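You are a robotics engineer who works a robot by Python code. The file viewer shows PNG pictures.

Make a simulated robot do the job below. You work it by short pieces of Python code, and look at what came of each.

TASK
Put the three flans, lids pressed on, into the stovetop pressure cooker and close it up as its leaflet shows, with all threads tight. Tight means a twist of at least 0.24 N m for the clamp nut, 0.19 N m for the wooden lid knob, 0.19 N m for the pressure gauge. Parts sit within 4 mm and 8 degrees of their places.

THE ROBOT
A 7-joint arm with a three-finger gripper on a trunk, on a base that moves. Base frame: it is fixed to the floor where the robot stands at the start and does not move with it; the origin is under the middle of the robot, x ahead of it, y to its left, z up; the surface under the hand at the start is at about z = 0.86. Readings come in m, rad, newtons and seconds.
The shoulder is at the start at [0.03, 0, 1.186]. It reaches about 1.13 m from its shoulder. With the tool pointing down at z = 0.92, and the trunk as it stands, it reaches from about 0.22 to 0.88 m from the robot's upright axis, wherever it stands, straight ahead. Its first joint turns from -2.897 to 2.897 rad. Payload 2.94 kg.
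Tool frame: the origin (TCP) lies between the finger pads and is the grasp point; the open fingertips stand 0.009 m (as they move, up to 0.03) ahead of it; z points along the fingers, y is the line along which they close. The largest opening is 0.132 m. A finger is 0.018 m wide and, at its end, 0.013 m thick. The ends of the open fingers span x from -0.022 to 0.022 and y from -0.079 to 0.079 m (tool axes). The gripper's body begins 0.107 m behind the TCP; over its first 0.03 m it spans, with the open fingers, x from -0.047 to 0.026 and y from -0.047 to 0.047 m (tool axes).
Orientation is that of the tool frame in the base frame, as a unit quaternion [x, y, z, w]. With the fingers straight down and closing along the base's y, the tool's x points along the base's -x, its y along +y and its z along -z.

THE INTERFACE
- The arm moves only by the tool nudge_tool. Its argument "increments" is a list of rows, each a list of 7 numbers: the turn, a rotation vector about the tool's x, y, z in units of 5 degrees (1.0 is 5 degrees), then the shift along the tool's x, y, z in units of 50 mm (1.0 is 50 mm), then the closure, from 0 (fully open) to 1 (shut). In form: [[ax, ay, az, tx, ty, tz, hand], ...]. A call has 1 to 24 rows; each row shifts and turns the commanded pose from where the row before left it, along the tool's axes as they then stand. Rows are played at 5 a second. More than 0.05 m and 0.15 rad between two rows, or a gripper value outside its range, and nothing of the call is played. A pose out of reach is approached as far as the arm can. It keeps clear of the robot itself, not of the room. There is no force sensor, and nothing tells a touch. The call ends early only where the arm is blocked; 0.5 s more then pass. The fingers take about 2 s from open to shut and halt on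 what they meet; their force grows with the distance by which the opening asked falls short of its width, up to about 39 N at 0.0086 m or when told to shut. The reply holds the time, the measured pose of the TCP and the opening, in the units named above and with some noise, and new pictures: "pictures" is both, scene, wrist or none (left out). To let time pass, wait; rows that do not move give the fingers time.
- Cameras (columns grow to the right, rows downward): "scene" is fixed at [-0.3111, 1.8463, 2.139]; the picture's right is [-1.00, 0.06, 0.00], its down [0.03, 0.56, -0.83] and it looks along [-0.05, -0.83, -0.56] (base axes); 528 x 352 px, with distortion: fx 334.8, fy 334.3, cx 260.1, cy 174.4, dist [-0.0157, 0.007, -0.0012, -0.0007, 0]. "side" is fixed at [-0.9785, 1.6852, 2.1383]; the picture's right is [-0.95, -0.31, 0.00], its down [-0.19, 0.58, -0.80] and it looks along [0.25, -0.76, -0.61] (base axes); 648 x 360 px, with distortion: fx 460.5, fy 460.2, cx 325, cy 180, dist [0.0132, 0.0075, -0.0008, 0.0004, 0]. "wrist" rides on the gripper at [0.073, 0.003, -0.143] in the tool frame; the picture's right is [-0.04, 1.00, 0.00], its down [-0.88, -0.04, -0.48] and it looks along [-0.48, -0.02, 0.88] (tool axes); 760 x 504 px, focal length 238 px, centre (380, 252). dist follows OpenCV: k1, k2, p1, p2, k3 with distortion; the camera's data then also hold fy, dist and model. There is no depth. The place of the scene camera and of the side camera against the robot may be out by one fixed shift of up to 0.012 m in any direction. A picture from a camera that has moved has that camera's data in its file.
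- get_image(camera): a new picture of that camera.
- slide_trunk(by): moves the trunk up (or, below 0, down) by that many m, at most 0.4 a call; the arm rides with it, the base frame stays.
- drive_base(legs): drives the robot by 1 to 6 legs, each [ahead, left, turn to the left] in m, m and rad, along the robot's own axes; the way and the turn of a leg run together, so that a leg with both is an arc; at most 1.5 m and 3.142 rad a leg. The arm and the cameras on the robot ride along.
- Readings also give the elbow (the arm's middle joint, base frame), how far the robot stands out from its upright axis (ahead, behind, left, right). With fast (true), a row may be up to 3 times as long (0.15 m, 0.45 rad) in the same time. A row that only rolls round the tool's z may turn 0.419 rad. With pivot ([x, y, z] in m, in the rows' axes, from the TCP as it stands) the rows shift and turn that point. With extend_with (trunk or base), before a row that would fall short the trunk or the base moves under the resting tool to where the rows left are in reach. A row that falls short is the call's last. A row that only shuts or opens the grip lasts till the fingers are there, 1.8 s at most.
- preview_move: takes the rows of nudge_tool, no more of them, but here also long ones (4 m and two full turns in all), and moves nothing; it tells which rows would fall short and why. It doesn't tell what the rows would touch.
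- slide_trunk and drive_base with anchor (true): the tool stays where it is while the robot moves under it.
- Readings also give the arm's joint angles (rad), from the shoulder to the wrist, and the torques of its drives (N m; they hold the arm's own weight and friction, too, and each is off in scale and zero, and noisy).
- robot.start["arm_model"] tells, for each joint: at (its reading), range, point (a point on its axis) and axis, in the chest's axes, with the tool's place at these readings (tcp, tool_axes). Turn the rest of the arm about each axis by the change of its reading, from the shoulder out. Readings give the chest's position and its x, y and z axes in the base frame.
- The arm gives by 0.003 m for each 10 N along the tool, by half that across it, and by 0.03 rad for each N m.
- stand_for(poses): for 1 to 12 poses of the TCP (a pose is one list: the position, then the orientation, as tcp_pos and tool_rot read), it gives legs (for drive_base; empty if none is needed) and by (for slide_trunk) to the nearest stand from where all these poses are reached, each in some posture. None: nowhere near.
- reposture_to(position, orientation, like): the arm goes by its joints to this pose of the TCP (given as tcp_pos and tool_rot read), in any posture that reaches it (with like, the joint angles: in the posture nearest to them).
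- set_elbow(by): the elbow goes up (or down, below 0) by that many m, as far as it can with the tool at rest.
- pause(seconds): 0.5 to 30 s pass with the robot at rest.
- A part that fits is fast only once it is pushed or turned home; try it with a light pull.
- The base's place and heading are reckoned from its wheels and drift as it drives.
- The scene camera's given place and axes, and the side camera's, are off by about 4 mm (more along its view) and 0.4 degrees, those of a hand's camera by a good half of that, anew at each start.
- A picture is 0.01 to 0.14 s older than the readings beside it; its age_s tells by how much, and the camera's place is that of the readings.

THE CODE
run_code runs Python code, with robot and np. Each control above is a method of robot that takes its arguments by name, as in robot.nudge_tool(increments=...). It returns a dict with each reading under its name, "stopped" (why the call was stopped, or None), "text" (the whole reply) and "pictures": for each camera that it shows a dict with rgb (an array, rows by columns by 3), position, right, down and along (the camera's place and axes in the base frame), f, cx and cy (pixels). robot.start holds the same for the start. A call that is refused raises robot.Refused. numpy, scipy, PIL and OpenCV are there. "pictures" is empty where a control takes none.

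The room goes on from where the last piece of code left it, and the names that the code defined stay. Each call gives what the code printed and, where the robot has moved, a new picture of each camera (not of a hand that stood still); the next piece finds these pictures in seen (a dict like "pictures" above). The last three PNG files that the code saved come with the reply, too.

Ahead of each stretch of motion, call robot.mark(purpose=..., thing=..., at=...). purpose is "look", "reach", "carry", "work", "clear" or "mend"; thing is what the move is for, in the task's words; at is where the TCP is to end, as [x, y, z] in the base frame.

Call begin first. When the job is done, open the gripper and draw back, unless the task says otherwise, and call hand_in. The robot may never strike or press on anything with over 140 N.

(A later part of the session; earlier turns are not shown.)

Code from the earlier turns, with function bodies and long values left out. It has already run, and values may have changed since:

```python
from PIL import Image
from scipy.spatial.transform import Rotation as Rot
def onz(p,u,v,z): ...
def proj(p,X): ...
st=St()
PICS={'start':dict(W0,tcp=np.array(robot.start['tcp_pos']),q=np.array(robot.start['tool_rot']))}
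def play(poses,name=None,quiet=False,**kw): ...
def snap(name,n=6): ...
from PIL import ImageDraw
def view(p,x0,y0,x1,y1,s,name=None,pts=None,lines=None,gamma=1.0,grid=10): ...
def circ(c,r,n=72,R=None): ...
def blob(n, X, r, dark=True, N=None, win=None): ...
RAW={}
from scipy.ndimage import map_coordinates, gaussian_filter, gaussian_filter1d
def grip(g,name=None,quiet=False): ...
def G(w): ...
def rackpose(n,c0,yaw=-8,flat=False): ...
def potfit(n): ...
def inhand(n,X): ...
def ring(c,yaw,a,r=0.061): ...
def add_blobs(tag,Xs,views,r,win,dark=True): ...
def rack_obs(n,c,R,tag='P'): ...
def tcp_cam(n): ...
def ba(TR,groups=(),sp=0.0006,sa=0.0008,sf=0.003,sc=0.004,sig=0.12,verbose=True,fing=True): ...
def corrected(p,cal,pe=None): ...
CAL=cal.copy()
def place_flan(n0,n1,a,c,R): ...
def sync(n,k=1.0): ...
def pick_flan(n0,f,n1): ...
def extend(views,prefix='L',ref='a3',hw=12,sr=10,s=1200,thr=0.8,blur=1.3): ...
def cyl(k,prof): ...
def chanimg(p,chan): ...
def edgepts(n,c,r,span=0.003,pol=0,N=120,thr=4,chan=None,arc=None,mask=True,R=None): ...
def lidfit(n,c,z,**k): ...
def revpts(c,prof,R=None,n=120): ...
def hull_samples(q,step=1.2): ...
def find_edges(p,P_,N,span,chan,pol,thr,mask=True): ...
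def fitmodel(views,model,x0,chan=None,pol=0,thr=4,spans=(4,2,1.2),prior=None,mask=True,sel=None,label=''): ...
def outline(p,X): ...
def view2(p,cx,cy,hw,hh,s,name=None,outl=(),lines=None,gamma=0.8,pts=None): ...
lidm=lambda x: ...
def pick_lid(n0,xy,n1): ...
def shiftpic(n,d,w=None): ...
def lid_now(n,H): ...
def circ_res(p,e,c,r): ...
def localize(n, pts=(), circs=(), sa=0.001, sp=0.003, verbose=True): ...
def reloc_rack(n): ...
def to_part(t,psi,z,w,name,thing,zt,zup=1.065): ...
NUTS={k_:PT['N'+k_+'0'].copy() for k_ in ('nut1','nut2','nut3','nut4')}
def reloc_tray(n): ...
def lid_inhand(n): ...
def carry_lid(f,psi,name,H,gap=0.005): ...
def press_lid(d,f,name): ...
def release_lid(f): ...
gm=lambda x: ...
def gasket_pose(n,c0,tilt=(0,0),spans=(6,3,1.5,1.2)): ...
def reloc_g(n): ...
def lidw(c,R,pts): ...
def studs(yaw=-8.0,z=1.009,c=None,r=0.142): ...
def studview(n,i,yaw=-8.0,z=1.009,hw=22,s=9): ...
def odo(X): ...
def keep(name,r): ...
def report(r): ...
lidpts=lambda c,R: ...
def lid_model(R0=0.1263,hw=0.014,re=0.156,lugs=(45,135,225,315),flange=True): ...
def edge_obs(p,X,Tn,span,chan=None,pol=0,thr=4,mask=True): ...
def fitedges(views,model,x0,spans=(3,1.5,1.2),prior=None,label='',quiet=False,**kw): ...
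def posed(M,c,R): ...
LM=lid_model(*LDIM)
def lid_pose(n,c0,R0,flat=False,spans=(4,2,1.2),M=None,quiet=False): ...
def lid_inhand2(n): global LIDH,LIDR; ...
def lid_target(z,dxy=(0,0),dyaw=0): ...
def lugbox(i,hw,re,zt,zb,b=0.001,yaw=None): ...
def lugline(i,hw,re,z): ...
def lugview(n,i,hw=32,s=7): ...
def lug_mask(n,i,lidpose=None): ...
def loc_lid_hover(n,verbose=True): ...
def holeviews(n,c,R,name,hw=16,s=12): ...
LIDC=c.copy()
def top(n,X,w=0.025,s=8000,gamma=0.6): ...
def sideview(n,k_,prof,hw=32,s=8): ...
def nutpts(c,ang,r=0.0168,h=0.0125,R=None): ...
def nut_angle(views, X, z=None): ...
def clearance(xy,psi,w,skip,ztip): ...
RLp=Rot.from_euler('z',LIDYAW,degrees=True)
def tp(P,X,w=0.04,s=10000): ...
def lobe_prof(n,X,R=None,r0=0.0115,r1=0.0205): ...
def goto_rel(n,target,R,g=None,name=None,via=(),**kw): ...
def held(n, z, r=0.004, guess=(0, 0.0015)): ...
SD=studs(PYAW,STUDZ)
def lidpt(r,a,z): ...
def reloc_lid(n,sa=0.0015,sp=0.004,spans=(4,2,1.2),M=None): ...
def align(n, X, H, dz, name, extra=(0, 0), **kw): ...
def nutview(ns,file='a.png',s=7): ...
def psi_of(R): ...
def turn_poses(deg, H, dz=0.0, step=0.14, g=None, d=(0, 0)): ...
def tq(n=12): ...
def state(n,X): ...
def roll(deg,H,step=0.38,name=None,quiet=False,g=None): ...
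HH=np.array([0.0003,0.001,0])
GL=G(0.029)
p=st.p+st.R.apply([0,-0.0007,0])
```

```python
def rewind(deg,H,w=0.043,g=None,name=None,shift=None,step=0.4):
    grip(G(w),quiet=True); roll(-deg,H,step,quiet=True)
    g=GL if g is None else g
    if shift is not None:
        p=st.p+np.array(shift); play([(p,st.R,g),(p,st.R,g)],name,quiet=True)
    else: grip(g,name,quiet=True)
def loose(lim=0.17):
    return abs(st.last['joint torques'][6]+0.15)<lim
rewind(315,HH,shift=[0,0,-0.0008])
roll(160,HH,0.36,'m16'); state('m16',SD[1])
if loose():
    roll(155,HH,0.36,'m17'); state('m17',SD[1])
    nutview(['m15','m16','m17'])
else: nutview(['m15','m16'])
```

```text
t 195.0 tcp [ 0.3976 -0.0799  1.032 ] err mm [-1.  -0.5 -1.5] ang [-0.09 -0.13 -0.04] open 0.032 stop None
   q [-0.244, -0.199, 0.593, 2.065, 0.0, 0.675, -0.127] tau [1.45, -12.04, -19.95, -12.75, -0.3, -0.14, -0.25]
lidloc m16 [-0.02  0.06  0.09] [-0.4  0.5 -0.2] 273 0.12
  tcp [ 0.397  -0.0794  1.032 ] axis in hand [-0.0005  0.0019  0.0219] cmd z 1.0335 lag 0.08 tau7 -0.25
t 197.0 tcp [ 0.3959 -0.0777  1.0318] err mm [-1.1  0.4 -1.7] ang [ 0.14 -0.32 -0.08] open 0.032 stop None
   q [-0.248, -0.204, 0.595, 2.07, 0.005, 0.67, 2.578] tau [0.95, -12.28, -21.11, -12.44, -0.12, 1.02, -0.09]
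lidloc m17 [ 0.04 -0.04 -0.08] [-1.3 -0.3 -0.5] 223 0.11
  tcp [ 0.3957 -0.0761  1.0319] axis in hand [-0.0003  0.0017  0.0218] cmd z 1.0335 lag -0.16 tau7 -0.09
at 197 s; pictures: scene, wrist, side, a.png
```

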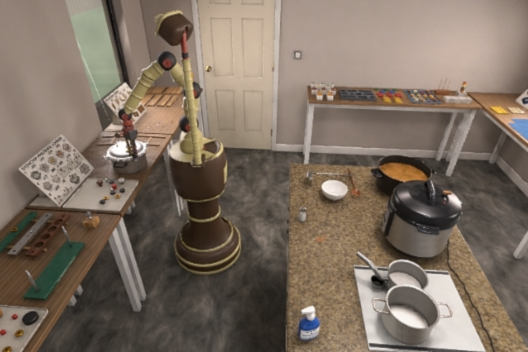

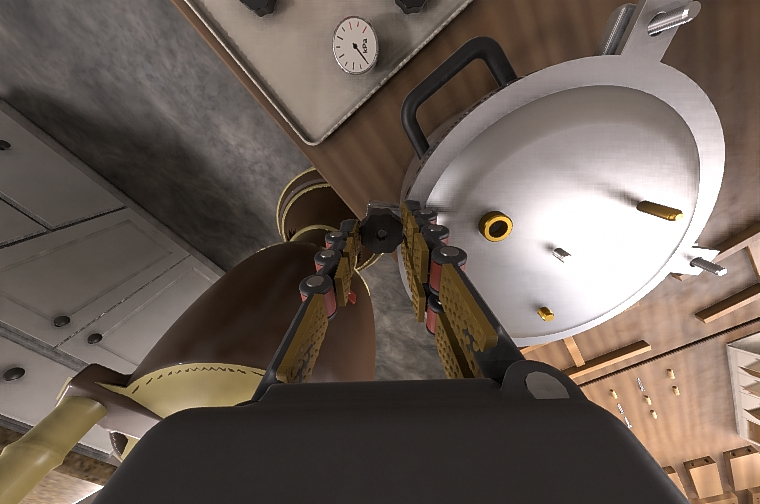

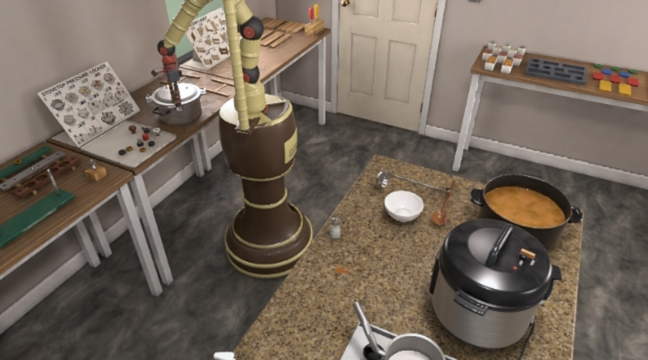

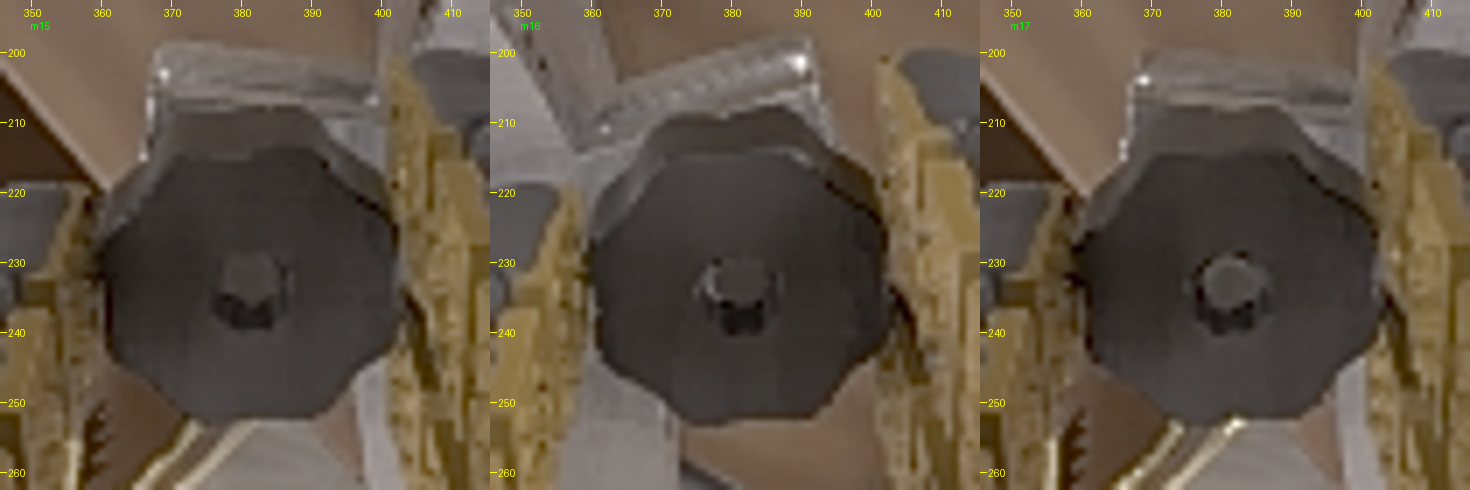

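```python
rewind(315,HH,shift=[0.0003,0,-0.0008])
ns=['m17']
for k,a in enumerate((135,90,90)):
    n='m%d'%(18+k); roll(a,HH,0.34,n); state(n,SD[1]); ns.append(n)
    if not loose(): break
nutview(ns)
```

```text
t 204.3 tcp [ 0.3975 -0.0789  1.0318] err mm [-1.7  0.2 -0.9] ang [ 0.11  0.05 -0.08] open 0.0325 stop None
   q [-0.243, -0.188, 0.59, 2.059, 0.007, 0.681, -0.571] tau [-0.64, -10.82, -20.37, -14.95, 0.06, -1.06, -0.17]
lidloc m18 [0.02 0.03 0.02] [-1.3  0.7 -0.9] 155 0.12
  tcp [ 0.3977 -0.0789  1.0312] axis in hand [-0.0005  0.0016  0.0211] cmd z 1.0327 lag -0.11 tau7 -0.17
t 205.7 tcp [ 0.3966 -0.08    1.0322] err mm [-1.2 -0.4 -0.5] ang [ 0.26  0.02 -0.03] open 0.0325 stop None
   q [-0.241, -0.194, 0.59, 2.066, 0.009, 0.677, 0.997] tau [1.28, -11.15, -19.5, -12.81, -0.31, -0.47, -0.12]
lidloc m19 [0.01 0.01 0.01] [-0.4 -0.3 -0.7] 106 0.16
  tcp [ 0.3952 -0.0787  1.0312] axis in hand [-0.0004  0.0021  0.0211] cmd z 1.0327 lag 0.07 tau7 -0.12
t 207.6 tcp [ 0.3965 -0.0779  1.0307] err mm [-0.8  0.3 -2. ] ang [ 0.15 -0.06  0.07] open 0.0325 stop None
   q [-0.25, -0.195, 0.59, 2.068, 0.003, 0.674, 2.576] tau [-1.31, -12.46, -21.92, -13.82, 0.12, 0.11, -0.1]
lidloc m20 [ 0.05 -0.06 -0.11] [-0.5  0.5  0.5] 231 0.19
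  tcp [ 0.3959 -0.0759  1.0311] axis in hand [-0.0005  0.0017  0.021 ] cmd z 1.0327 lag 0.06 tau7 -0.1
at 208 s; pictures: scene, wrist, side, a.png
```

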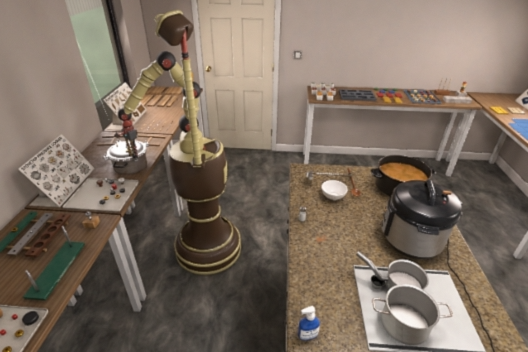

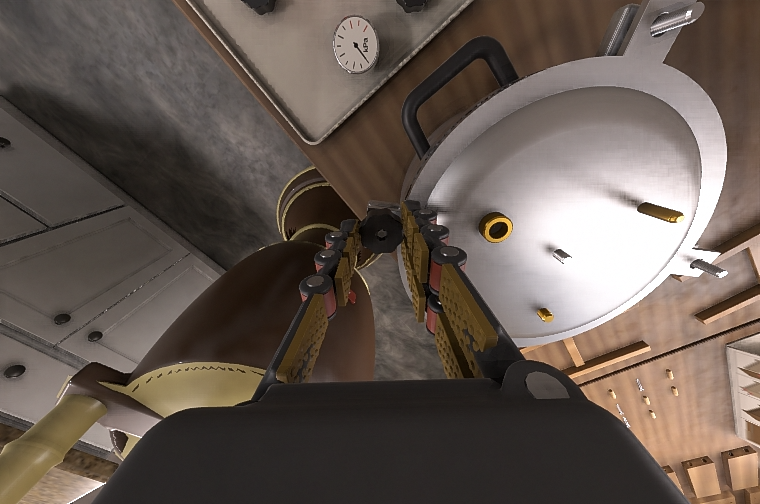

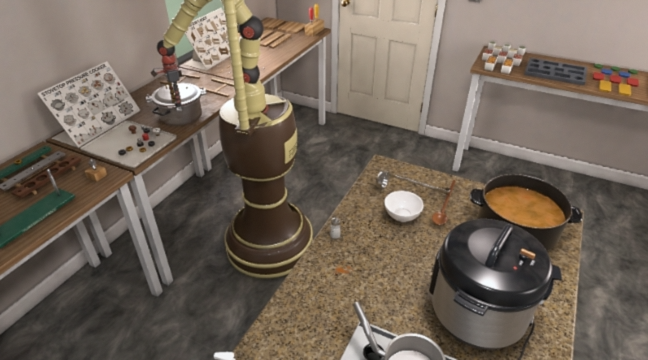

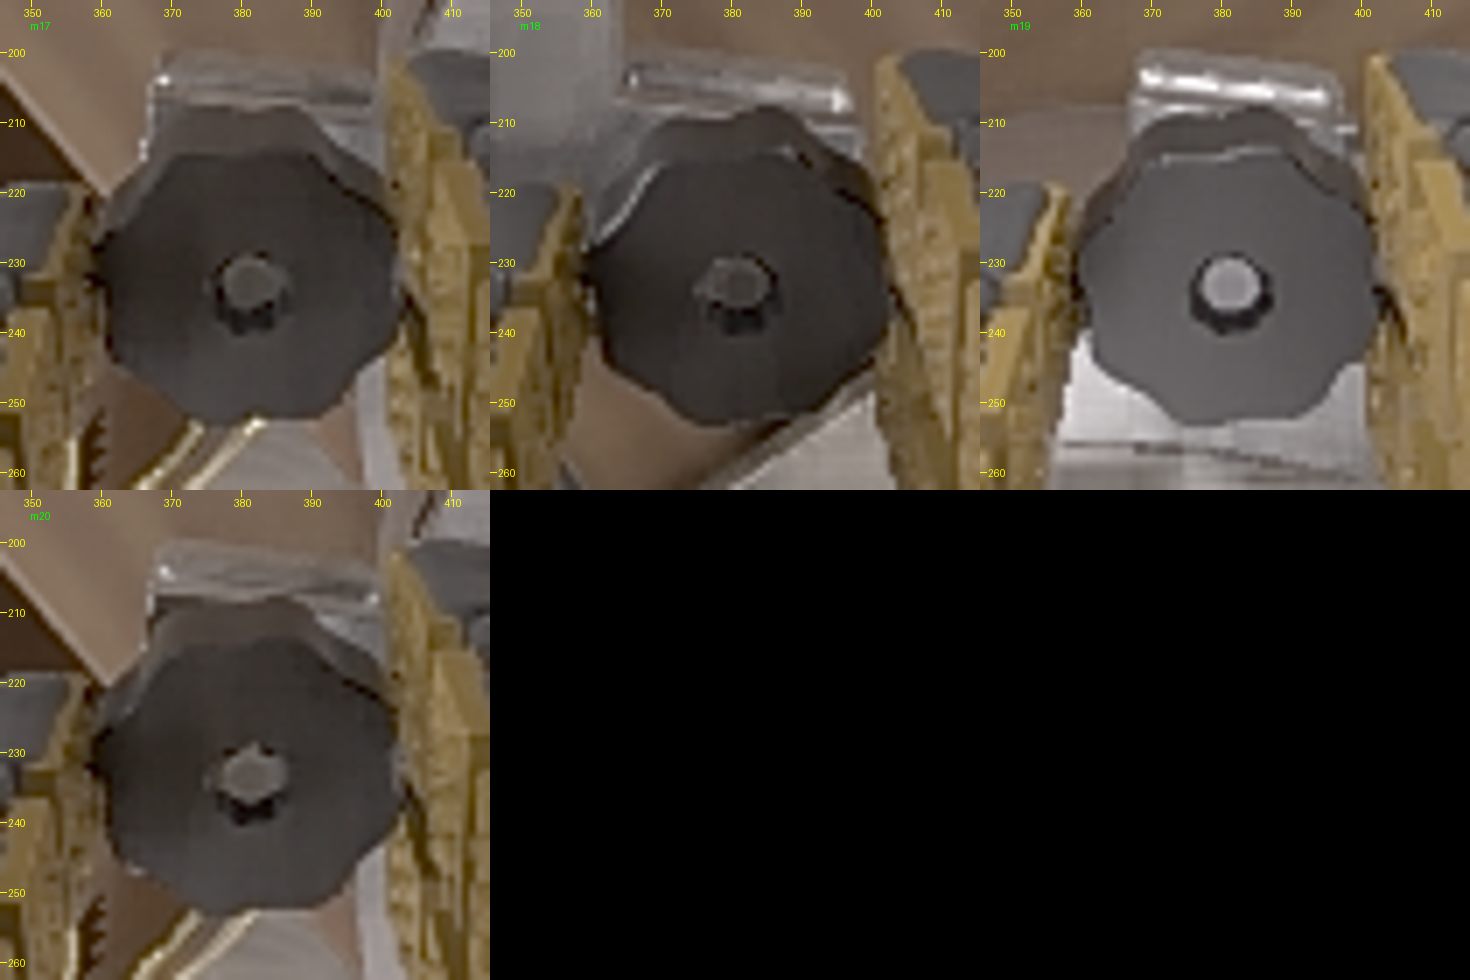

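```python
def nut_fit(n,z0=0.019,quiet=False):
    # lobe phase (deg, in tool frame) and centre of the nut's top face
    p,R=tcp_cam(n); best=None
    g=gaussian_filter(np.log(PICS[n]['rgb'].astype(float).mean(2)+10),0.5); P=PICS[n]
    a=np.radians(np.r_[np.arange(-62,62.1,2),np.arange(118,242.1,2)])
    def pts(x,dr):
        r=0.01565+0.00085*np.cos(8*(a-x[3]))+dr
        return proj(P,p+R.apply(np.c_[x[0]+r*np.cos(a),x[1]+r*np.sin(a),x[2]+0*a]))
    def sc(x):
        o=pts(x,0.0005); i=pts(x,-0.0005)
        return -np.sqrt(np.abs(map_coordinates(g,[o[:,1],o[:,0]],order=1)-map_coordinates(g,[i[:,1],i[:,0]],order=1))+0.01).mean()
    c=inhand(n,np.r_[CUR[:2],p[2]-z0])
    from scipy.optimize import minimize
    for ph in np.radians(np.arange(0,45,7.5)):
        f=lambda y:sc([y[0]*1e-3,y[1]*1e-3,y[2]*1e-3,y[3]*0.1])
        x0=np.array([c[0]*1e3,c[1]*1e3,z0*1e3,ph*10])
        s=minimize(f,x0,method='Nelder-Mead',options=dict(initial_simplex=np.vstack([x0,x0+np.diag([0.5,0.5,1,0.6])]),xatol=0.02,fatol=1e-5))
        if best is None or s.fun<best.fun: best=s
    x=best.x; ph=np.degrees(x[3]*0.1)%45
    if not quiet: print(n,'nut in hand',x[:3].round(1),'phase',round(ph,1),'score',round(-best.fun,3),'top z',round(p[2]-x[2]*1e-3,4))
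    return x[:3]*1e-3,ph
CUR=SD[1]
for k in range(9,21): nut_fit('m%d'%k,0.0215 if k<13 else 0.019)
```

```text
m9 nut in hand [ 0.5  1.3 20.8] phase 22.1 score 0.5 top z 1.0168
m10 nut in hand [ 0.1  1.9 21.4] phase 20.4 score 0.717 top z 1.0158
m11 nut in hand [ 2.9  1.9 16.2] phase 22.0 score 0.601 top z 1.0209
m12 nut in hand [ 1.3  2.  19.3] phase 21.0 score 0.61 top z 1.0172
m13 nut in hand [-0.   0.3 18.1] phase 22.6 score 0.509 top z 1.0153
m14 nut in hand [ 2.1  2.1 14.8] phase 21.1 score 0.666 top z 1.0186
m15 nut in hand [ 1.2  2.1 16.1] phase 19.2 score 0.61 top z 1.0162
m16 nut in hand [ 1.6  2.1 15.3] phase 19.4 score 0.645 top z 1.0168
m17 nut in hand [ 1.4  2.1 15.6] phase 18.9 score 0.635 top z 1.0163
m18 nut in hand [-0.   2.2 17.7] phase 20.1 score 0.63 top z 1.0135
m19 nut in hand [ 2.3  1.8 13.7] phase 17.9 score 0.628 top z 1.0174
m20 nut in hand [ 0.7  2.2 16.9] phase 17.3 score 0.594 top z 1.0142
at 208 s; pictures: none, as the robot has not moved
```

```python
rewind(317,HH,shift=[0.0003,0,0.0])
ns=['m20']
for k,a in enumerate((110,70,65,72)):
    n='m%d'%(21+k); roll(a,HH,0.32,n); state(n,SD[1]); ns.append(n); c_,ph=nut_fit(n)
    if not loose() or abs(ph-18)>7: break
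nutview(ns)
```

```text
t 214.3 tcp [ 0.3978 -0.08    1.0327] err mm [-1.8 -1.4 -0. ] ang [-0.16  0.02  0.14] open 0.0324 stop None
   q [-0.248, -0.188, 0.585, 2.063, -0.002, 0.682, -1.031] tau [-0.53, -11.47, -21.3, -15.78, 0.04, -1.09, -0.16]
lidloc m21 [ 0.04  0.   -0.05] [-0.7  0.8  1.2] 140 0.18
  tcp [ 0.3983 -0.0784  1.0325] axis in hand [-0.0006  0.0016  0.0224] cmd z 1.0327 lag 0.02 tau7 -0.16
m21 nut in hand [-0.6  1.9 21. ] phase 18.1 score 0.7 top z 1.0114
t 215.7 tcp [ 0.396  -0.0782  1.0329] err mm [-2.9  1.3  0.2] ang [-0.11 -0.    0.18] open 0.0324 stop None
   q [-0.246, -0.19, 0.586, 2.065, 0.0, 0.681, 0.185] tau [0.47, -11.81, -21.46, -15.8, -0.01, -1.26, 0.03]
lidloc m22 [0.04 0.06 0.08] [ 0.  -0.1 -1.3] 248 0.15
  tcp [ 0.3964 -0.0792  1.0324] axis in hand [-0.0006  0.0018  0.0223] cmd z 1.0327 lag 0.12 tau7 0.03
m22 nut in hand [ 1.8  1.8 16.7] phase 18.0 score 0.623 top z 1.0157
at 216 s; pictures: scene, wrist, side, a.png
```

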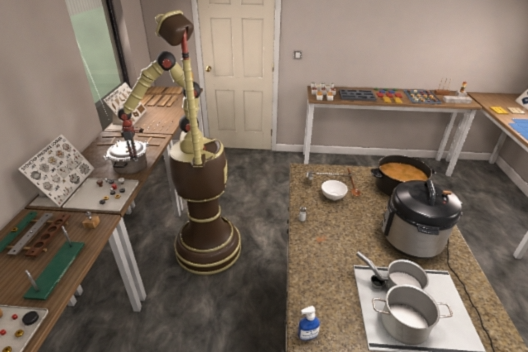

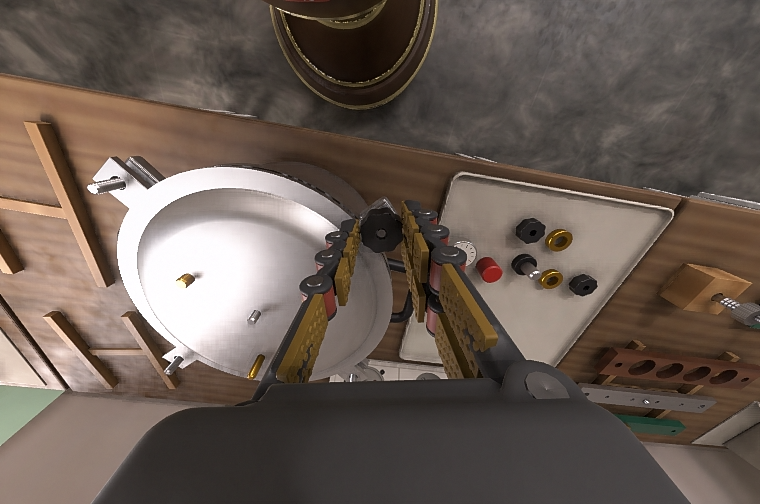

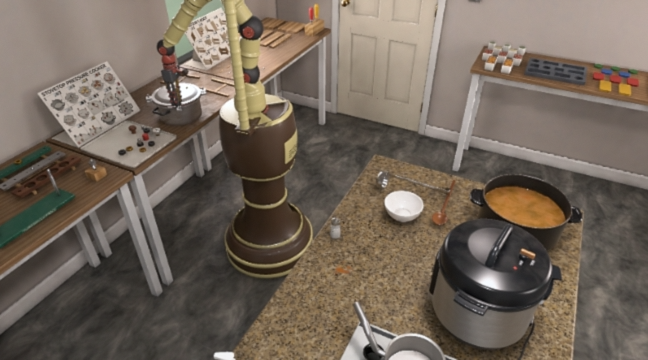

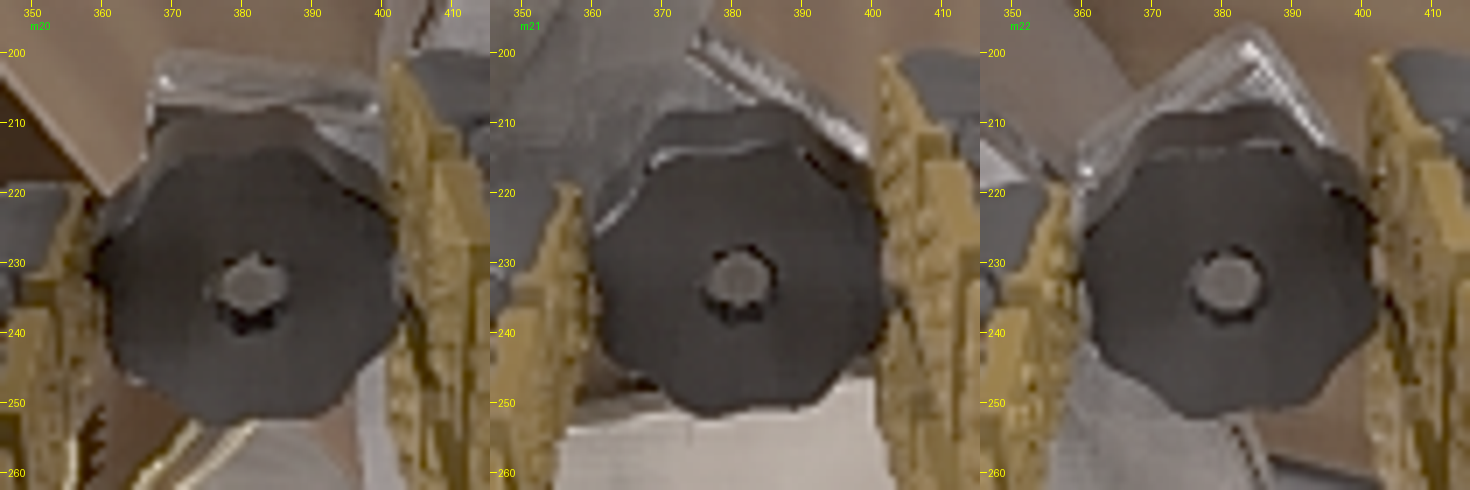

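```python
ns=['m22']
for k in range(5):
    n='m%d'%(23+k); roll(14,HH,0.13,n,g=1.0); state(n,SD[1]); ns.append(n); c_,ph=nut_fit(n)
    if st.last['joint torques'][6]>0.2 or abs(ph-18)>5: break
nutview(ns)
```

```text
t 216.6 tcp [ 0.3959 -0.0781  1.0329] err mm [-2.8  1.5  0.2] ang [-0.09  0.24 -0.15] open 0.0322 stop None
   q [-0.243, -0.19, 0.586, 2.065, 0.002, 0.682, 0.429] tau [0.82, -12.07, -21.46, -15.56, -0.54, -0.94, -0.02]
lidloc m23 [0.04 0.05 0.03] [ 0.1  0.3 -0.2] 159 0.19
  tcp [ 0.396  -0.0792  1.0322] axis in hand [-0.0007  0.0019  0.0221] cmd z 1.0327 lag -0.06 tau7 -0.02
m23 nut in hand [ 2.2  1.8 16.1] phase 16.9 score 0.585 top z 1.0161
t 217.4 tcp [ 0.3957 -0.078   1.0329] err mm [-2.7  1.6  0.2] ang [-0.11  0.02 -0.09] open 0.0322 stop None
   q [-0.244, -0.192, 0.586, 2.066, 0.002, 0.679, 0.672] tau [1.27, -12.35, -21.15, -15.22, -0.42, -1.16, -0.13]
lidloc m24 [0.02 0.05 0.04] [-1.1 -0.5 -0.1] 131 0.27
  tcp [ 0.3959 -0.0794  1.0314] axis in hand [-0.0001  0.0023  0.0213] cmd z 1.0327 lag 0.1 tau7 -0.13
m24 nut in hand [ 2.1  1.9 16.2] phase 17.2 score 0.572 top z 1.0152
t 218.1 tcp [ 0.3956 -0.0779  1.0328] err mm [-2.6  1.6  0.1] ang [0.   0.   0.12] open 0.0322 stop None
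   q [-0.244, -0.194, 0.586, 2.066, 0.002, 0.679, 0.915] tau [1.76, -11.93, -21.42, -14.9, -0.44, -1.16, -0.02]
lidloc m25 [0.01 0.02 0.01] [-1.7 -1.4  0.4] 109 0.19
  tcp [ 0.3954 -0.0788  1.032 ] axis in hand [-0.0003  0.0019  0.0219] cmd z 1.0327 lag 0.08 tau7 -0.02
m25 nut in hand [ 2.2  1.8 15.9] phase 18.0 score 0.611 top z 1.0161
t 218.9 tcp [ 0.3959 -0.0787  1.0322] err mm [-2.   0.7 -0.5] ang [-0.15 -0.05 -0.17] open 0.0322 stop None
   q [-0.246, -0.195, 0.588, 2.068, 0.0, 0.677, 1.166] tau [0.68, -12.12, -20.6, -14.33, -0.41, -0.37, 0.07]
lidloc m26 [ 0.02 -0.01  0.01] [-1.2 -0.4 -1.9] 92 0.13
  tcp [ 0.3952 -0.0782  1.0319] axis in hand [-0.0004  0.0018  0.0218] cmd z 1.0327 lag -0.09 tau7 0.07
m26 nut in hand [ 2.   2.  16.4] phase 19.1 score 0.643 top z 1.0155
t 219.7 tcp [ 0.3959 -0.0785  1.0321] err mm [-1.8  0.7 -0.6] ang [0.   0.   0.23] open 0.0322 stop None
   q [-0.246, -0.195, 0.588, 2.068, 0.002, 0.677, 1.403] tau [0.94, -11.79, -20.67, -14.46, -0.25, -0.1, -0.04]
lidloc m27 [ 0.01  0.   -0.  ] [ 1.5 -0.7 -3. ] 95 0.17
  tcp [ 0.3985 -0.0786  1.0292] axis in hand [ 0.0018 -0.001   0.0191] cmd z 1.0327 lag 0.23 tau7 -0.04
m27 nut in hand [ 2.1  2.  16.3] phase 18.6 score 0.65 top z 1.013
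at 220 s; pictures: scene, wrist, side, a.png
```

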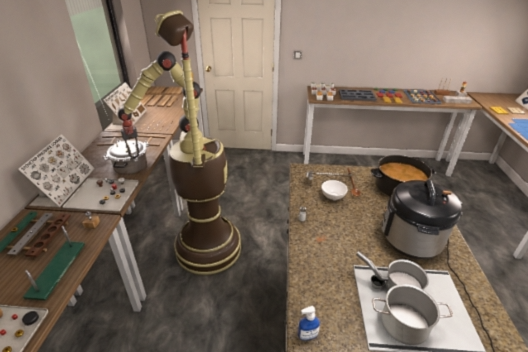

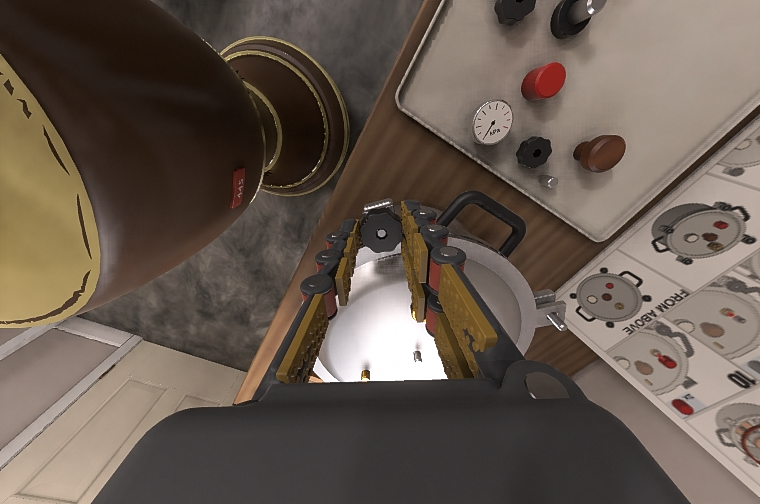

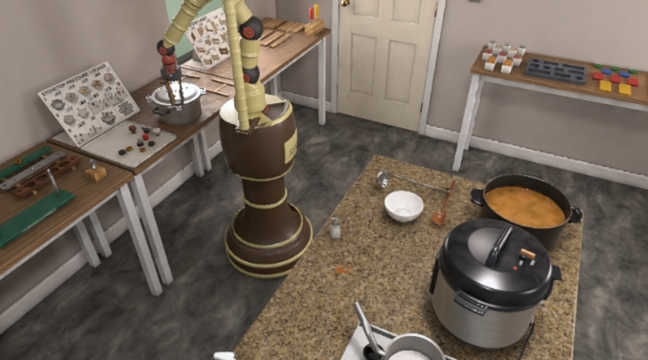

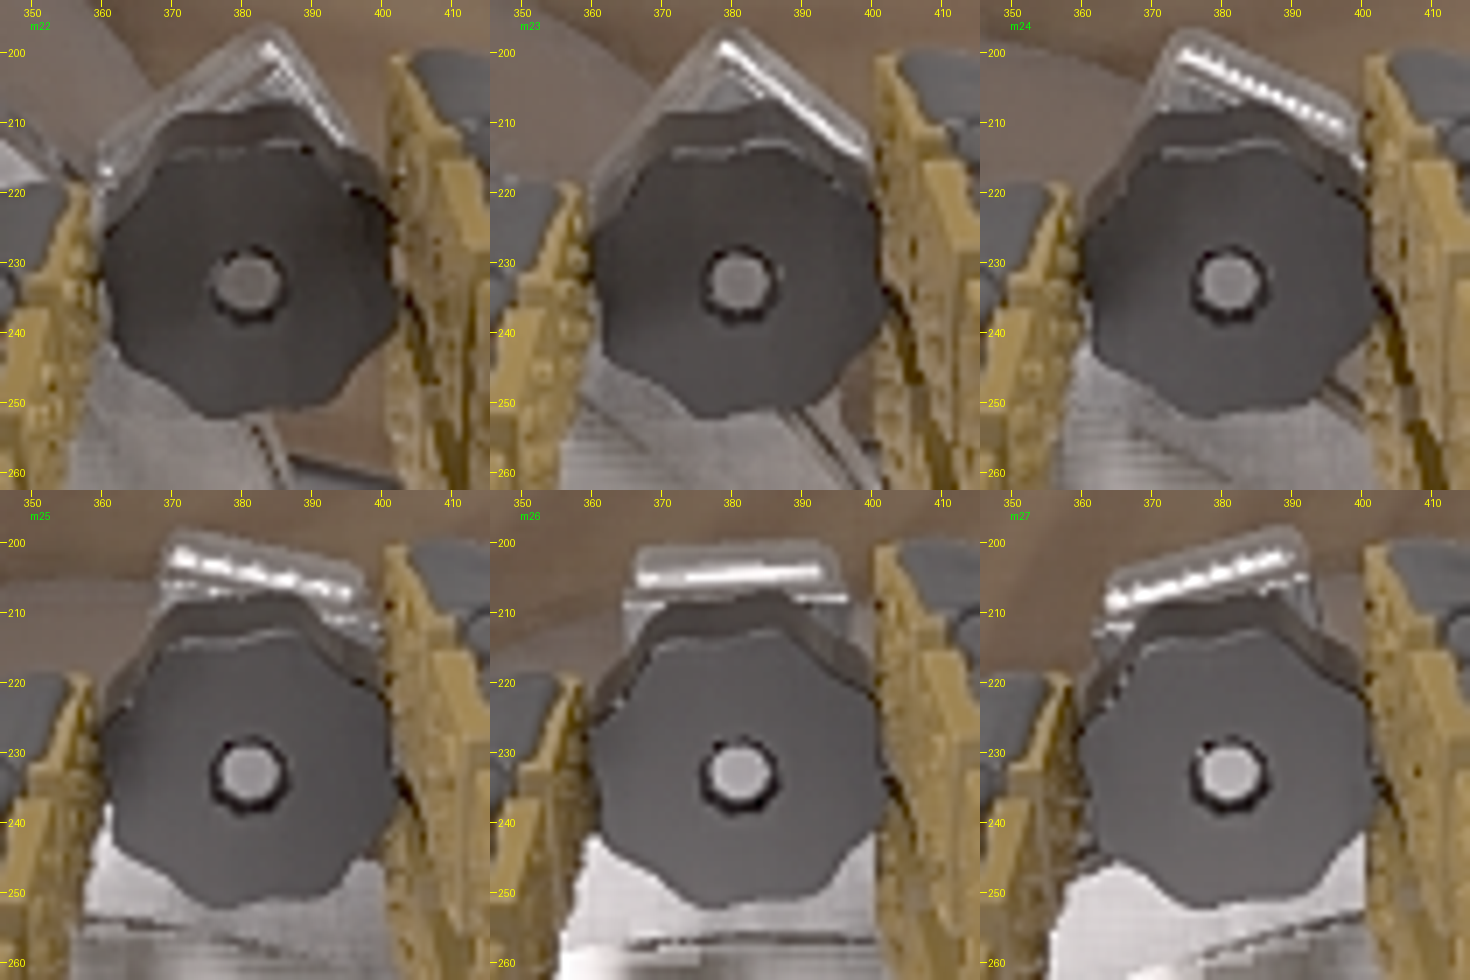

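```python
ns=['m27']
for k in range(3):
    n='m%d'%(28+k); roll(29,HH,0.18,n,g=1.0); state(n,SD[1]); ns.append(n); c_,ph=nut_fit(n)
    if st.last['joint torques'][6]>0.25 or abs(ph-18)>5: break
nutview(ns)
```

```text
t 220.6 tcp [ 0.3949 -0.0793  1.0323] err mm [-2.6 -0.6 -0.4] ang [0.   0.   0.37] open 0.0322 stop None
   q [-0.248, -0.194, 0.588, 2.068, 0.003, 0.677, 1.908] tau [-0.37, -11.13, -20.83, -14.68, 0.02, -0.48, -0.09]
lidloc m28 [ 0.07  0.06 -0.01] [ 0.  -0.  -1.1] 168 0.31
  tcp [ 0.3956 -0.0767  1.0313] axis in hand [-0.0006  0.0014  0.0212] cmd z 1.0327 lag 0.42 tau7 -0.09
m28 nut in hand [ 2.3  1.6 15.6] phase 17.4 score 0.588 top z 1.0157
t 221.5 tcp [ 0.3951 -0.079   1.0322] err mm [-2.4 -0.8 -0.5] ang [0.1  0.05 0.35] open 0.0322 stop None
   q [-0.25, -0.194, 0.588, 2.068, 0.002, 0.677, 2.416] tau [-0.43, -11.72, -20.33, -13.8, 0.08, -0.29, -0.03]
lidloc m29 [ 0.07  0.01 -0.01] [-1.  -0.6 -0.9] 191 0.27
  tcp [ 0.3957 -0.0764  1.0311] axis in hand [-0.0002  0.0015  0.021 ] cmd z 1.0327 lag 0.46 tau7 -0.03
m29 nut in hand [ 0.7  1.9 18.8] phase 16.8 score 0.64 top z 1.0123
t 222.5 tcp [ 0.397  -0.0791  1.0324] err mm [-0.8 -1.2 -0.3] ang [ 0.16 -0.2   0.11] open 0.0322 stop None
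   q [-0.248, -0.194, 0.586, 2.068, 0.002, 0.675, 2.927] tau [0.91, -11.56, -20.04, -13.37, -0.24, 0.21, 0.01]
lidloc m30 [0.04 0.03 0.06] [-1.3 -0.9 -2.2] 126 0.41
  tcp [ 0.3964 -0.0759  1.0297] axis in hand [-0.0003  0.0016  0.0197] cmd z 1.0327 lag 0.12 tau7 0.01
m30 nut in hand [ 0.4  1.1 19. ] phase 18.6 score 0.473 top z 1.0108
at 223 s; pictures: scene, wrist, side, a.png
```

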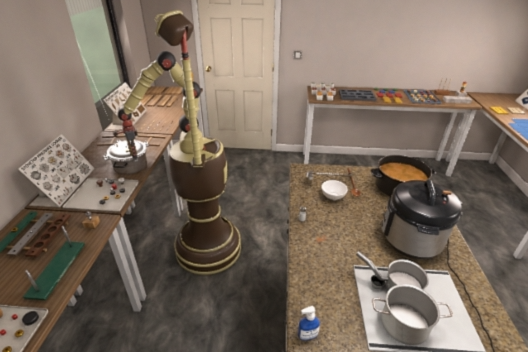

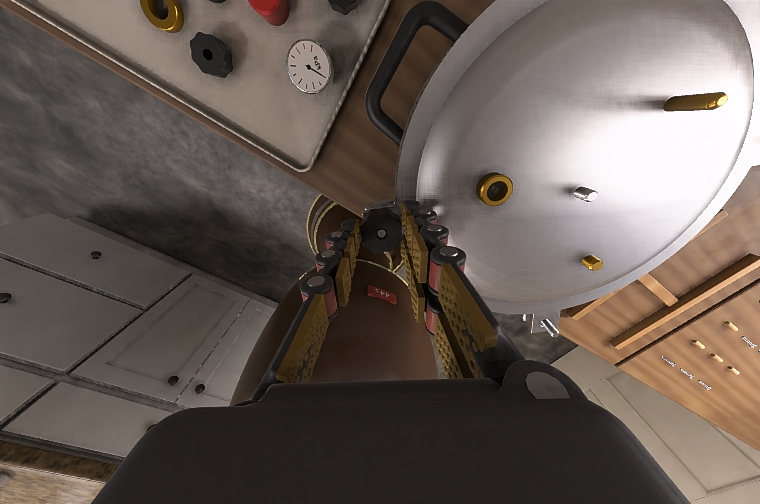

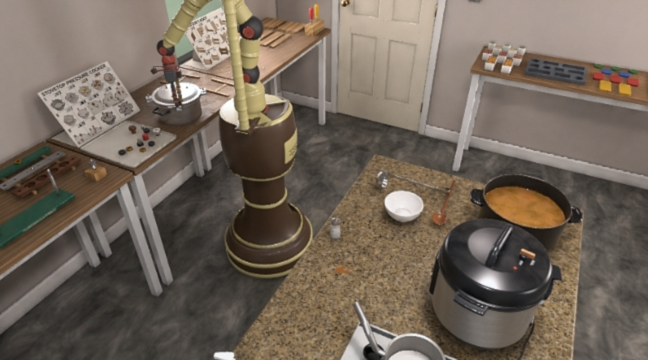

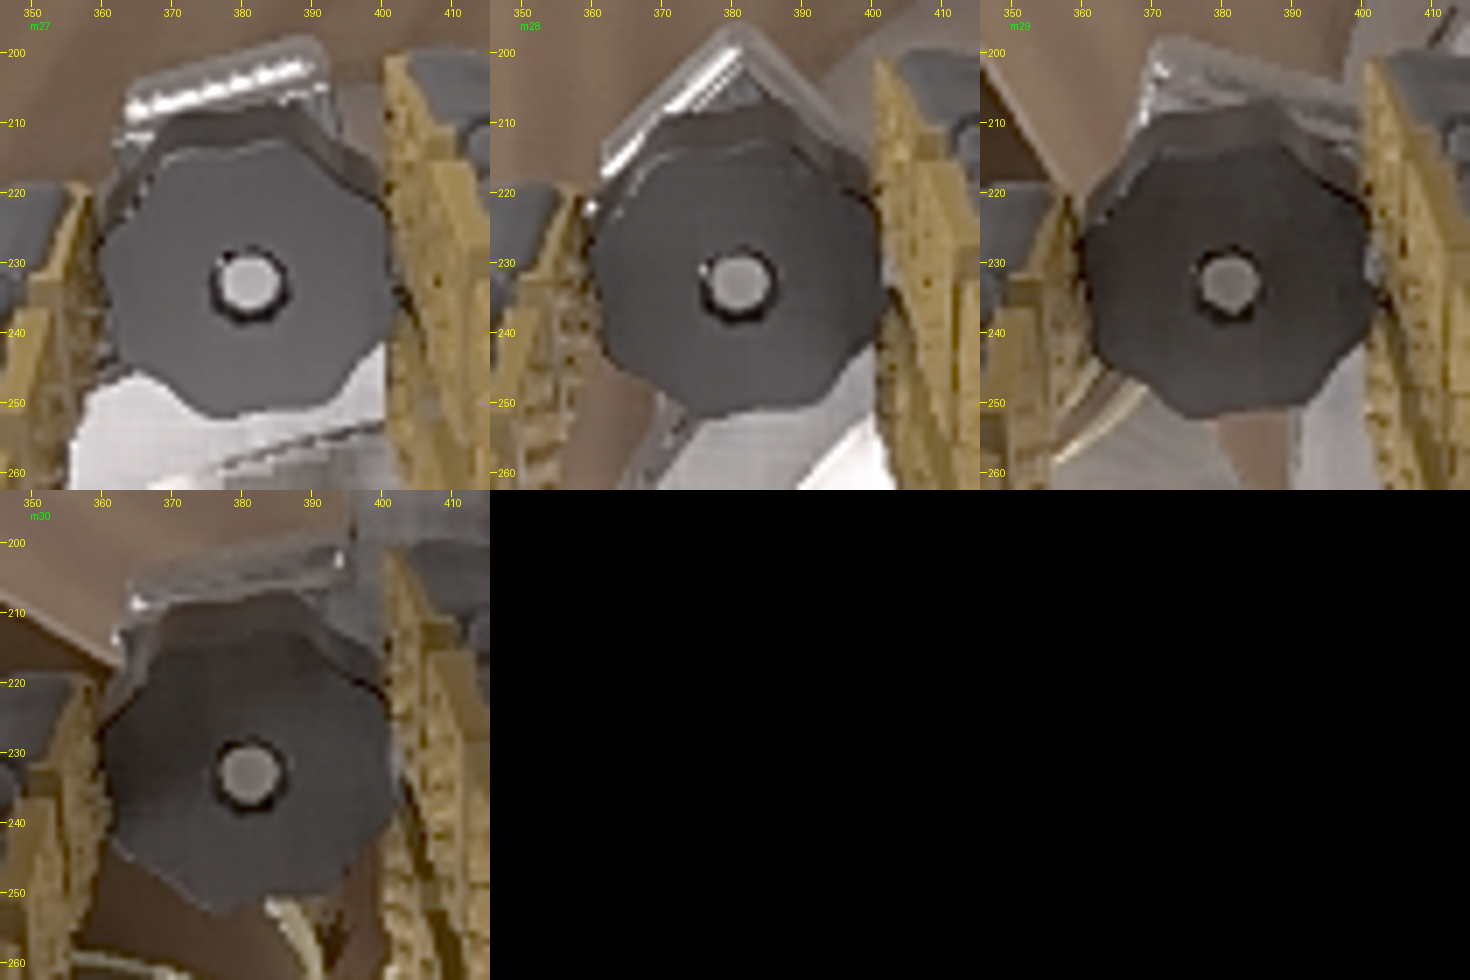

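```python
def raw_pic(n):
    return corrected(RAW[n],CAL,np.zeros(6))
for n in ['m9','m12','m14','m15','m17','m20','m22','m28','m29','m30']:
    keepP=PICS[n]; PICS[n]=raw_pic(n)
    c,R=lid_pose(n,LIDC,RLp,quiet=True); PICS[n]=keepP
    print(n,c.round(4),R.as_euler('xyz',degrees=True).round(2))
L=[posed(LM,LIDC,RLp)[0]]+[circ(s,0.004) for s in SD]+[circ(s-[0,0,0.0186],0.004) for s in SD]+[circ(lidpt(0,0,0.0254),0.004),circ(lidpt(0.062,120,0.0241),0.0107),circ(lidpt(0.062,-120,0.023),0.005)]
view('m20',380,0,760,360,3,'a.png',lines=L,gamma=0.8)
view('m29',380,0,760,360,3,'b.png',lines=L,gamma=0.8)
```

```text
m9 [ 0.4825 -0.1915  0.9906] [-0.16 -0.06 -8.3 ]
m12 [ 0.4837 -0.1921  0.9914] [-0.05 -0.02 -8.34]
m14 [ 0.4821 -0.1917  0.9918] [ 0.02  0.   -8.49]
m15 [ 0.4833 -0.1911  0.9917] [-0.06 -0.05 -8.33]
m17 [ 0.4834 -0.1911  0.9921] [-0.07  0.1  -8.19]
m20 [ 0.4827 -0.1918  0.9911] [-0.1   0.08 -8.12]
m22 [ 0.482  -0.1914  0.993 ] [-0.14 -0.08 -8.47]
m28 [ 0.4821 -0.1916  0.9929] [-0.53 -0.41 -8.36]
m29 [ 0.4831 -0.191   0.9928] [-0.61 -0.53 -8.04]
m30 [ 0.4834 -0.1907  0.9929] [-0.92 -0.69 -8.41]
at 223 s; pictures: a.png, b.png
```

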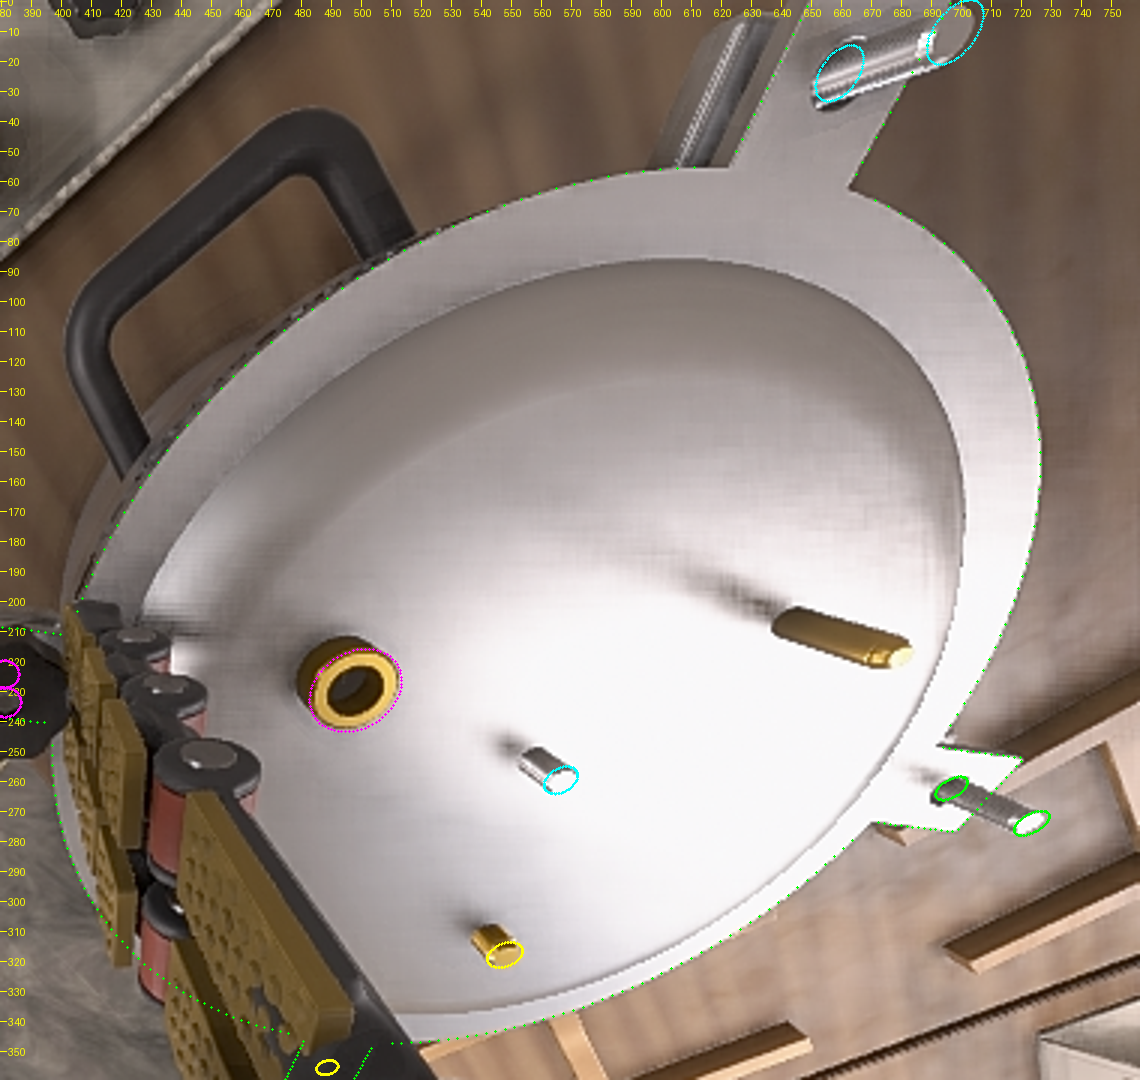

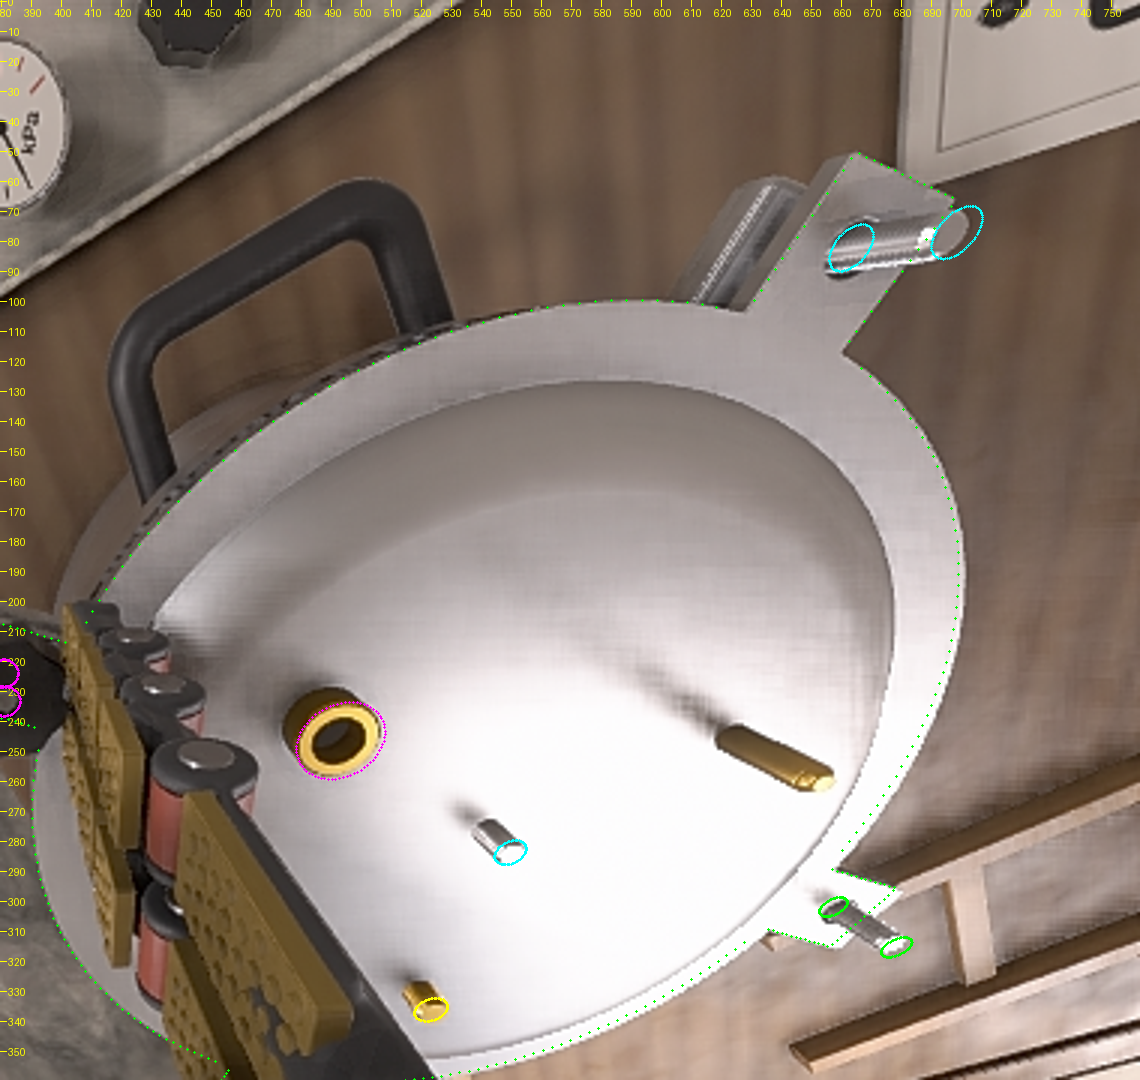

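```python
def lid_tilt(n):
    keepP=PICS[n]; PICS[n]=raw_pic(n)
    c,R=lid_pose(n,LIDC,RLp,quiet=True); PICS[n]=keepP
    print(n,'lid',c.round(4),R.as_euler('xyz',degrees=True).round(2)); return c,R
robot.mark(purpose='mend',thing='clamp nut',at=[float(SD[1][0]),float(SD[1][1]),1.032])
roll(-155,HH,0.3,'m31',g=1.0); state('m31',SD[1]); nut_fit('m31'); lid_tilt('m31')
# lobe phases of the other nuts
ims=[]
for k_,ns in (('nut2',['m2','m4']),('nut3',['m4','m8']),('nut4',['m4','m8'])):
    for n in ns:
        reloc_tray(n) if n=='m2' else None
        b=blob(n,NUTS[k_],0.004,win=0.008); X=onz(PICS[n],b[1],b[2],NUTS[k_][2]) if b else NUTS[k_]
        a,rr,V=lobe_prof(n,X); ph0={'nut2':35.1,'nut3':7.3,'nut4':28.7}[k_]
        im=Image.fromarray(np.clip(255*(np.clip(V,0,255)/255)**0.6,0,255).astype(np.uint8).transpose(1,0,2)[::-1]).resize((1200,150),Image.BICUBIC); d=ImageDraw.Draw(im); d.text((3,3),n+k_+str(X.round(4)),fill=(255,255,0))
        for k in range(8):
            x=(ph0+45*k+1.5)/360*1200; d.line([x,100,x,150],fill=(0,255,0))
        ims.append(im)
W=Image.new('RGB',(1200,900))
for i,im in enumerate(ims): W.paste(im,(0,i*150))
W.save('a.png')
```

```text
t 225.0 tcp [ 0.3964 -0.0799  1.0326] err mm [-2.5 -0.3 -0.1] ang [ 0.11  0.35 -0.57] open 0.0322 stop None
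   q [-0.243, -0.187, 0.586, 2.061, 0.005, 0.684, 0.225] tau [0.44, -11.18, -20.4, -15.94, 0.01, -1.93, -0.19]
lidloc m31 [ 0.04  0.03 -0.03] [-0.6 -0.4  0.3] 244 0.15
  tcp [ 0.3963 -0.0794  1.0324] axis in hand [-0.0007  0.0019  0.0223] cmd z 1.0327 lag -0.59 tau7 -0.19
m31 nut in hand [ 0.1  1.7 19.7] phase 17.3 score 0.575 top z 1.0127
m31 lid [ 0.4826 -0.1909  0.9913] [-0.05 -0.11 -8.2 ]
loc m2 [0. 0. 0.] [-1.8  0.6  0.7] [(2, 0.0)]
at 225 s; pictures: scene, wrist, side, a.png
```

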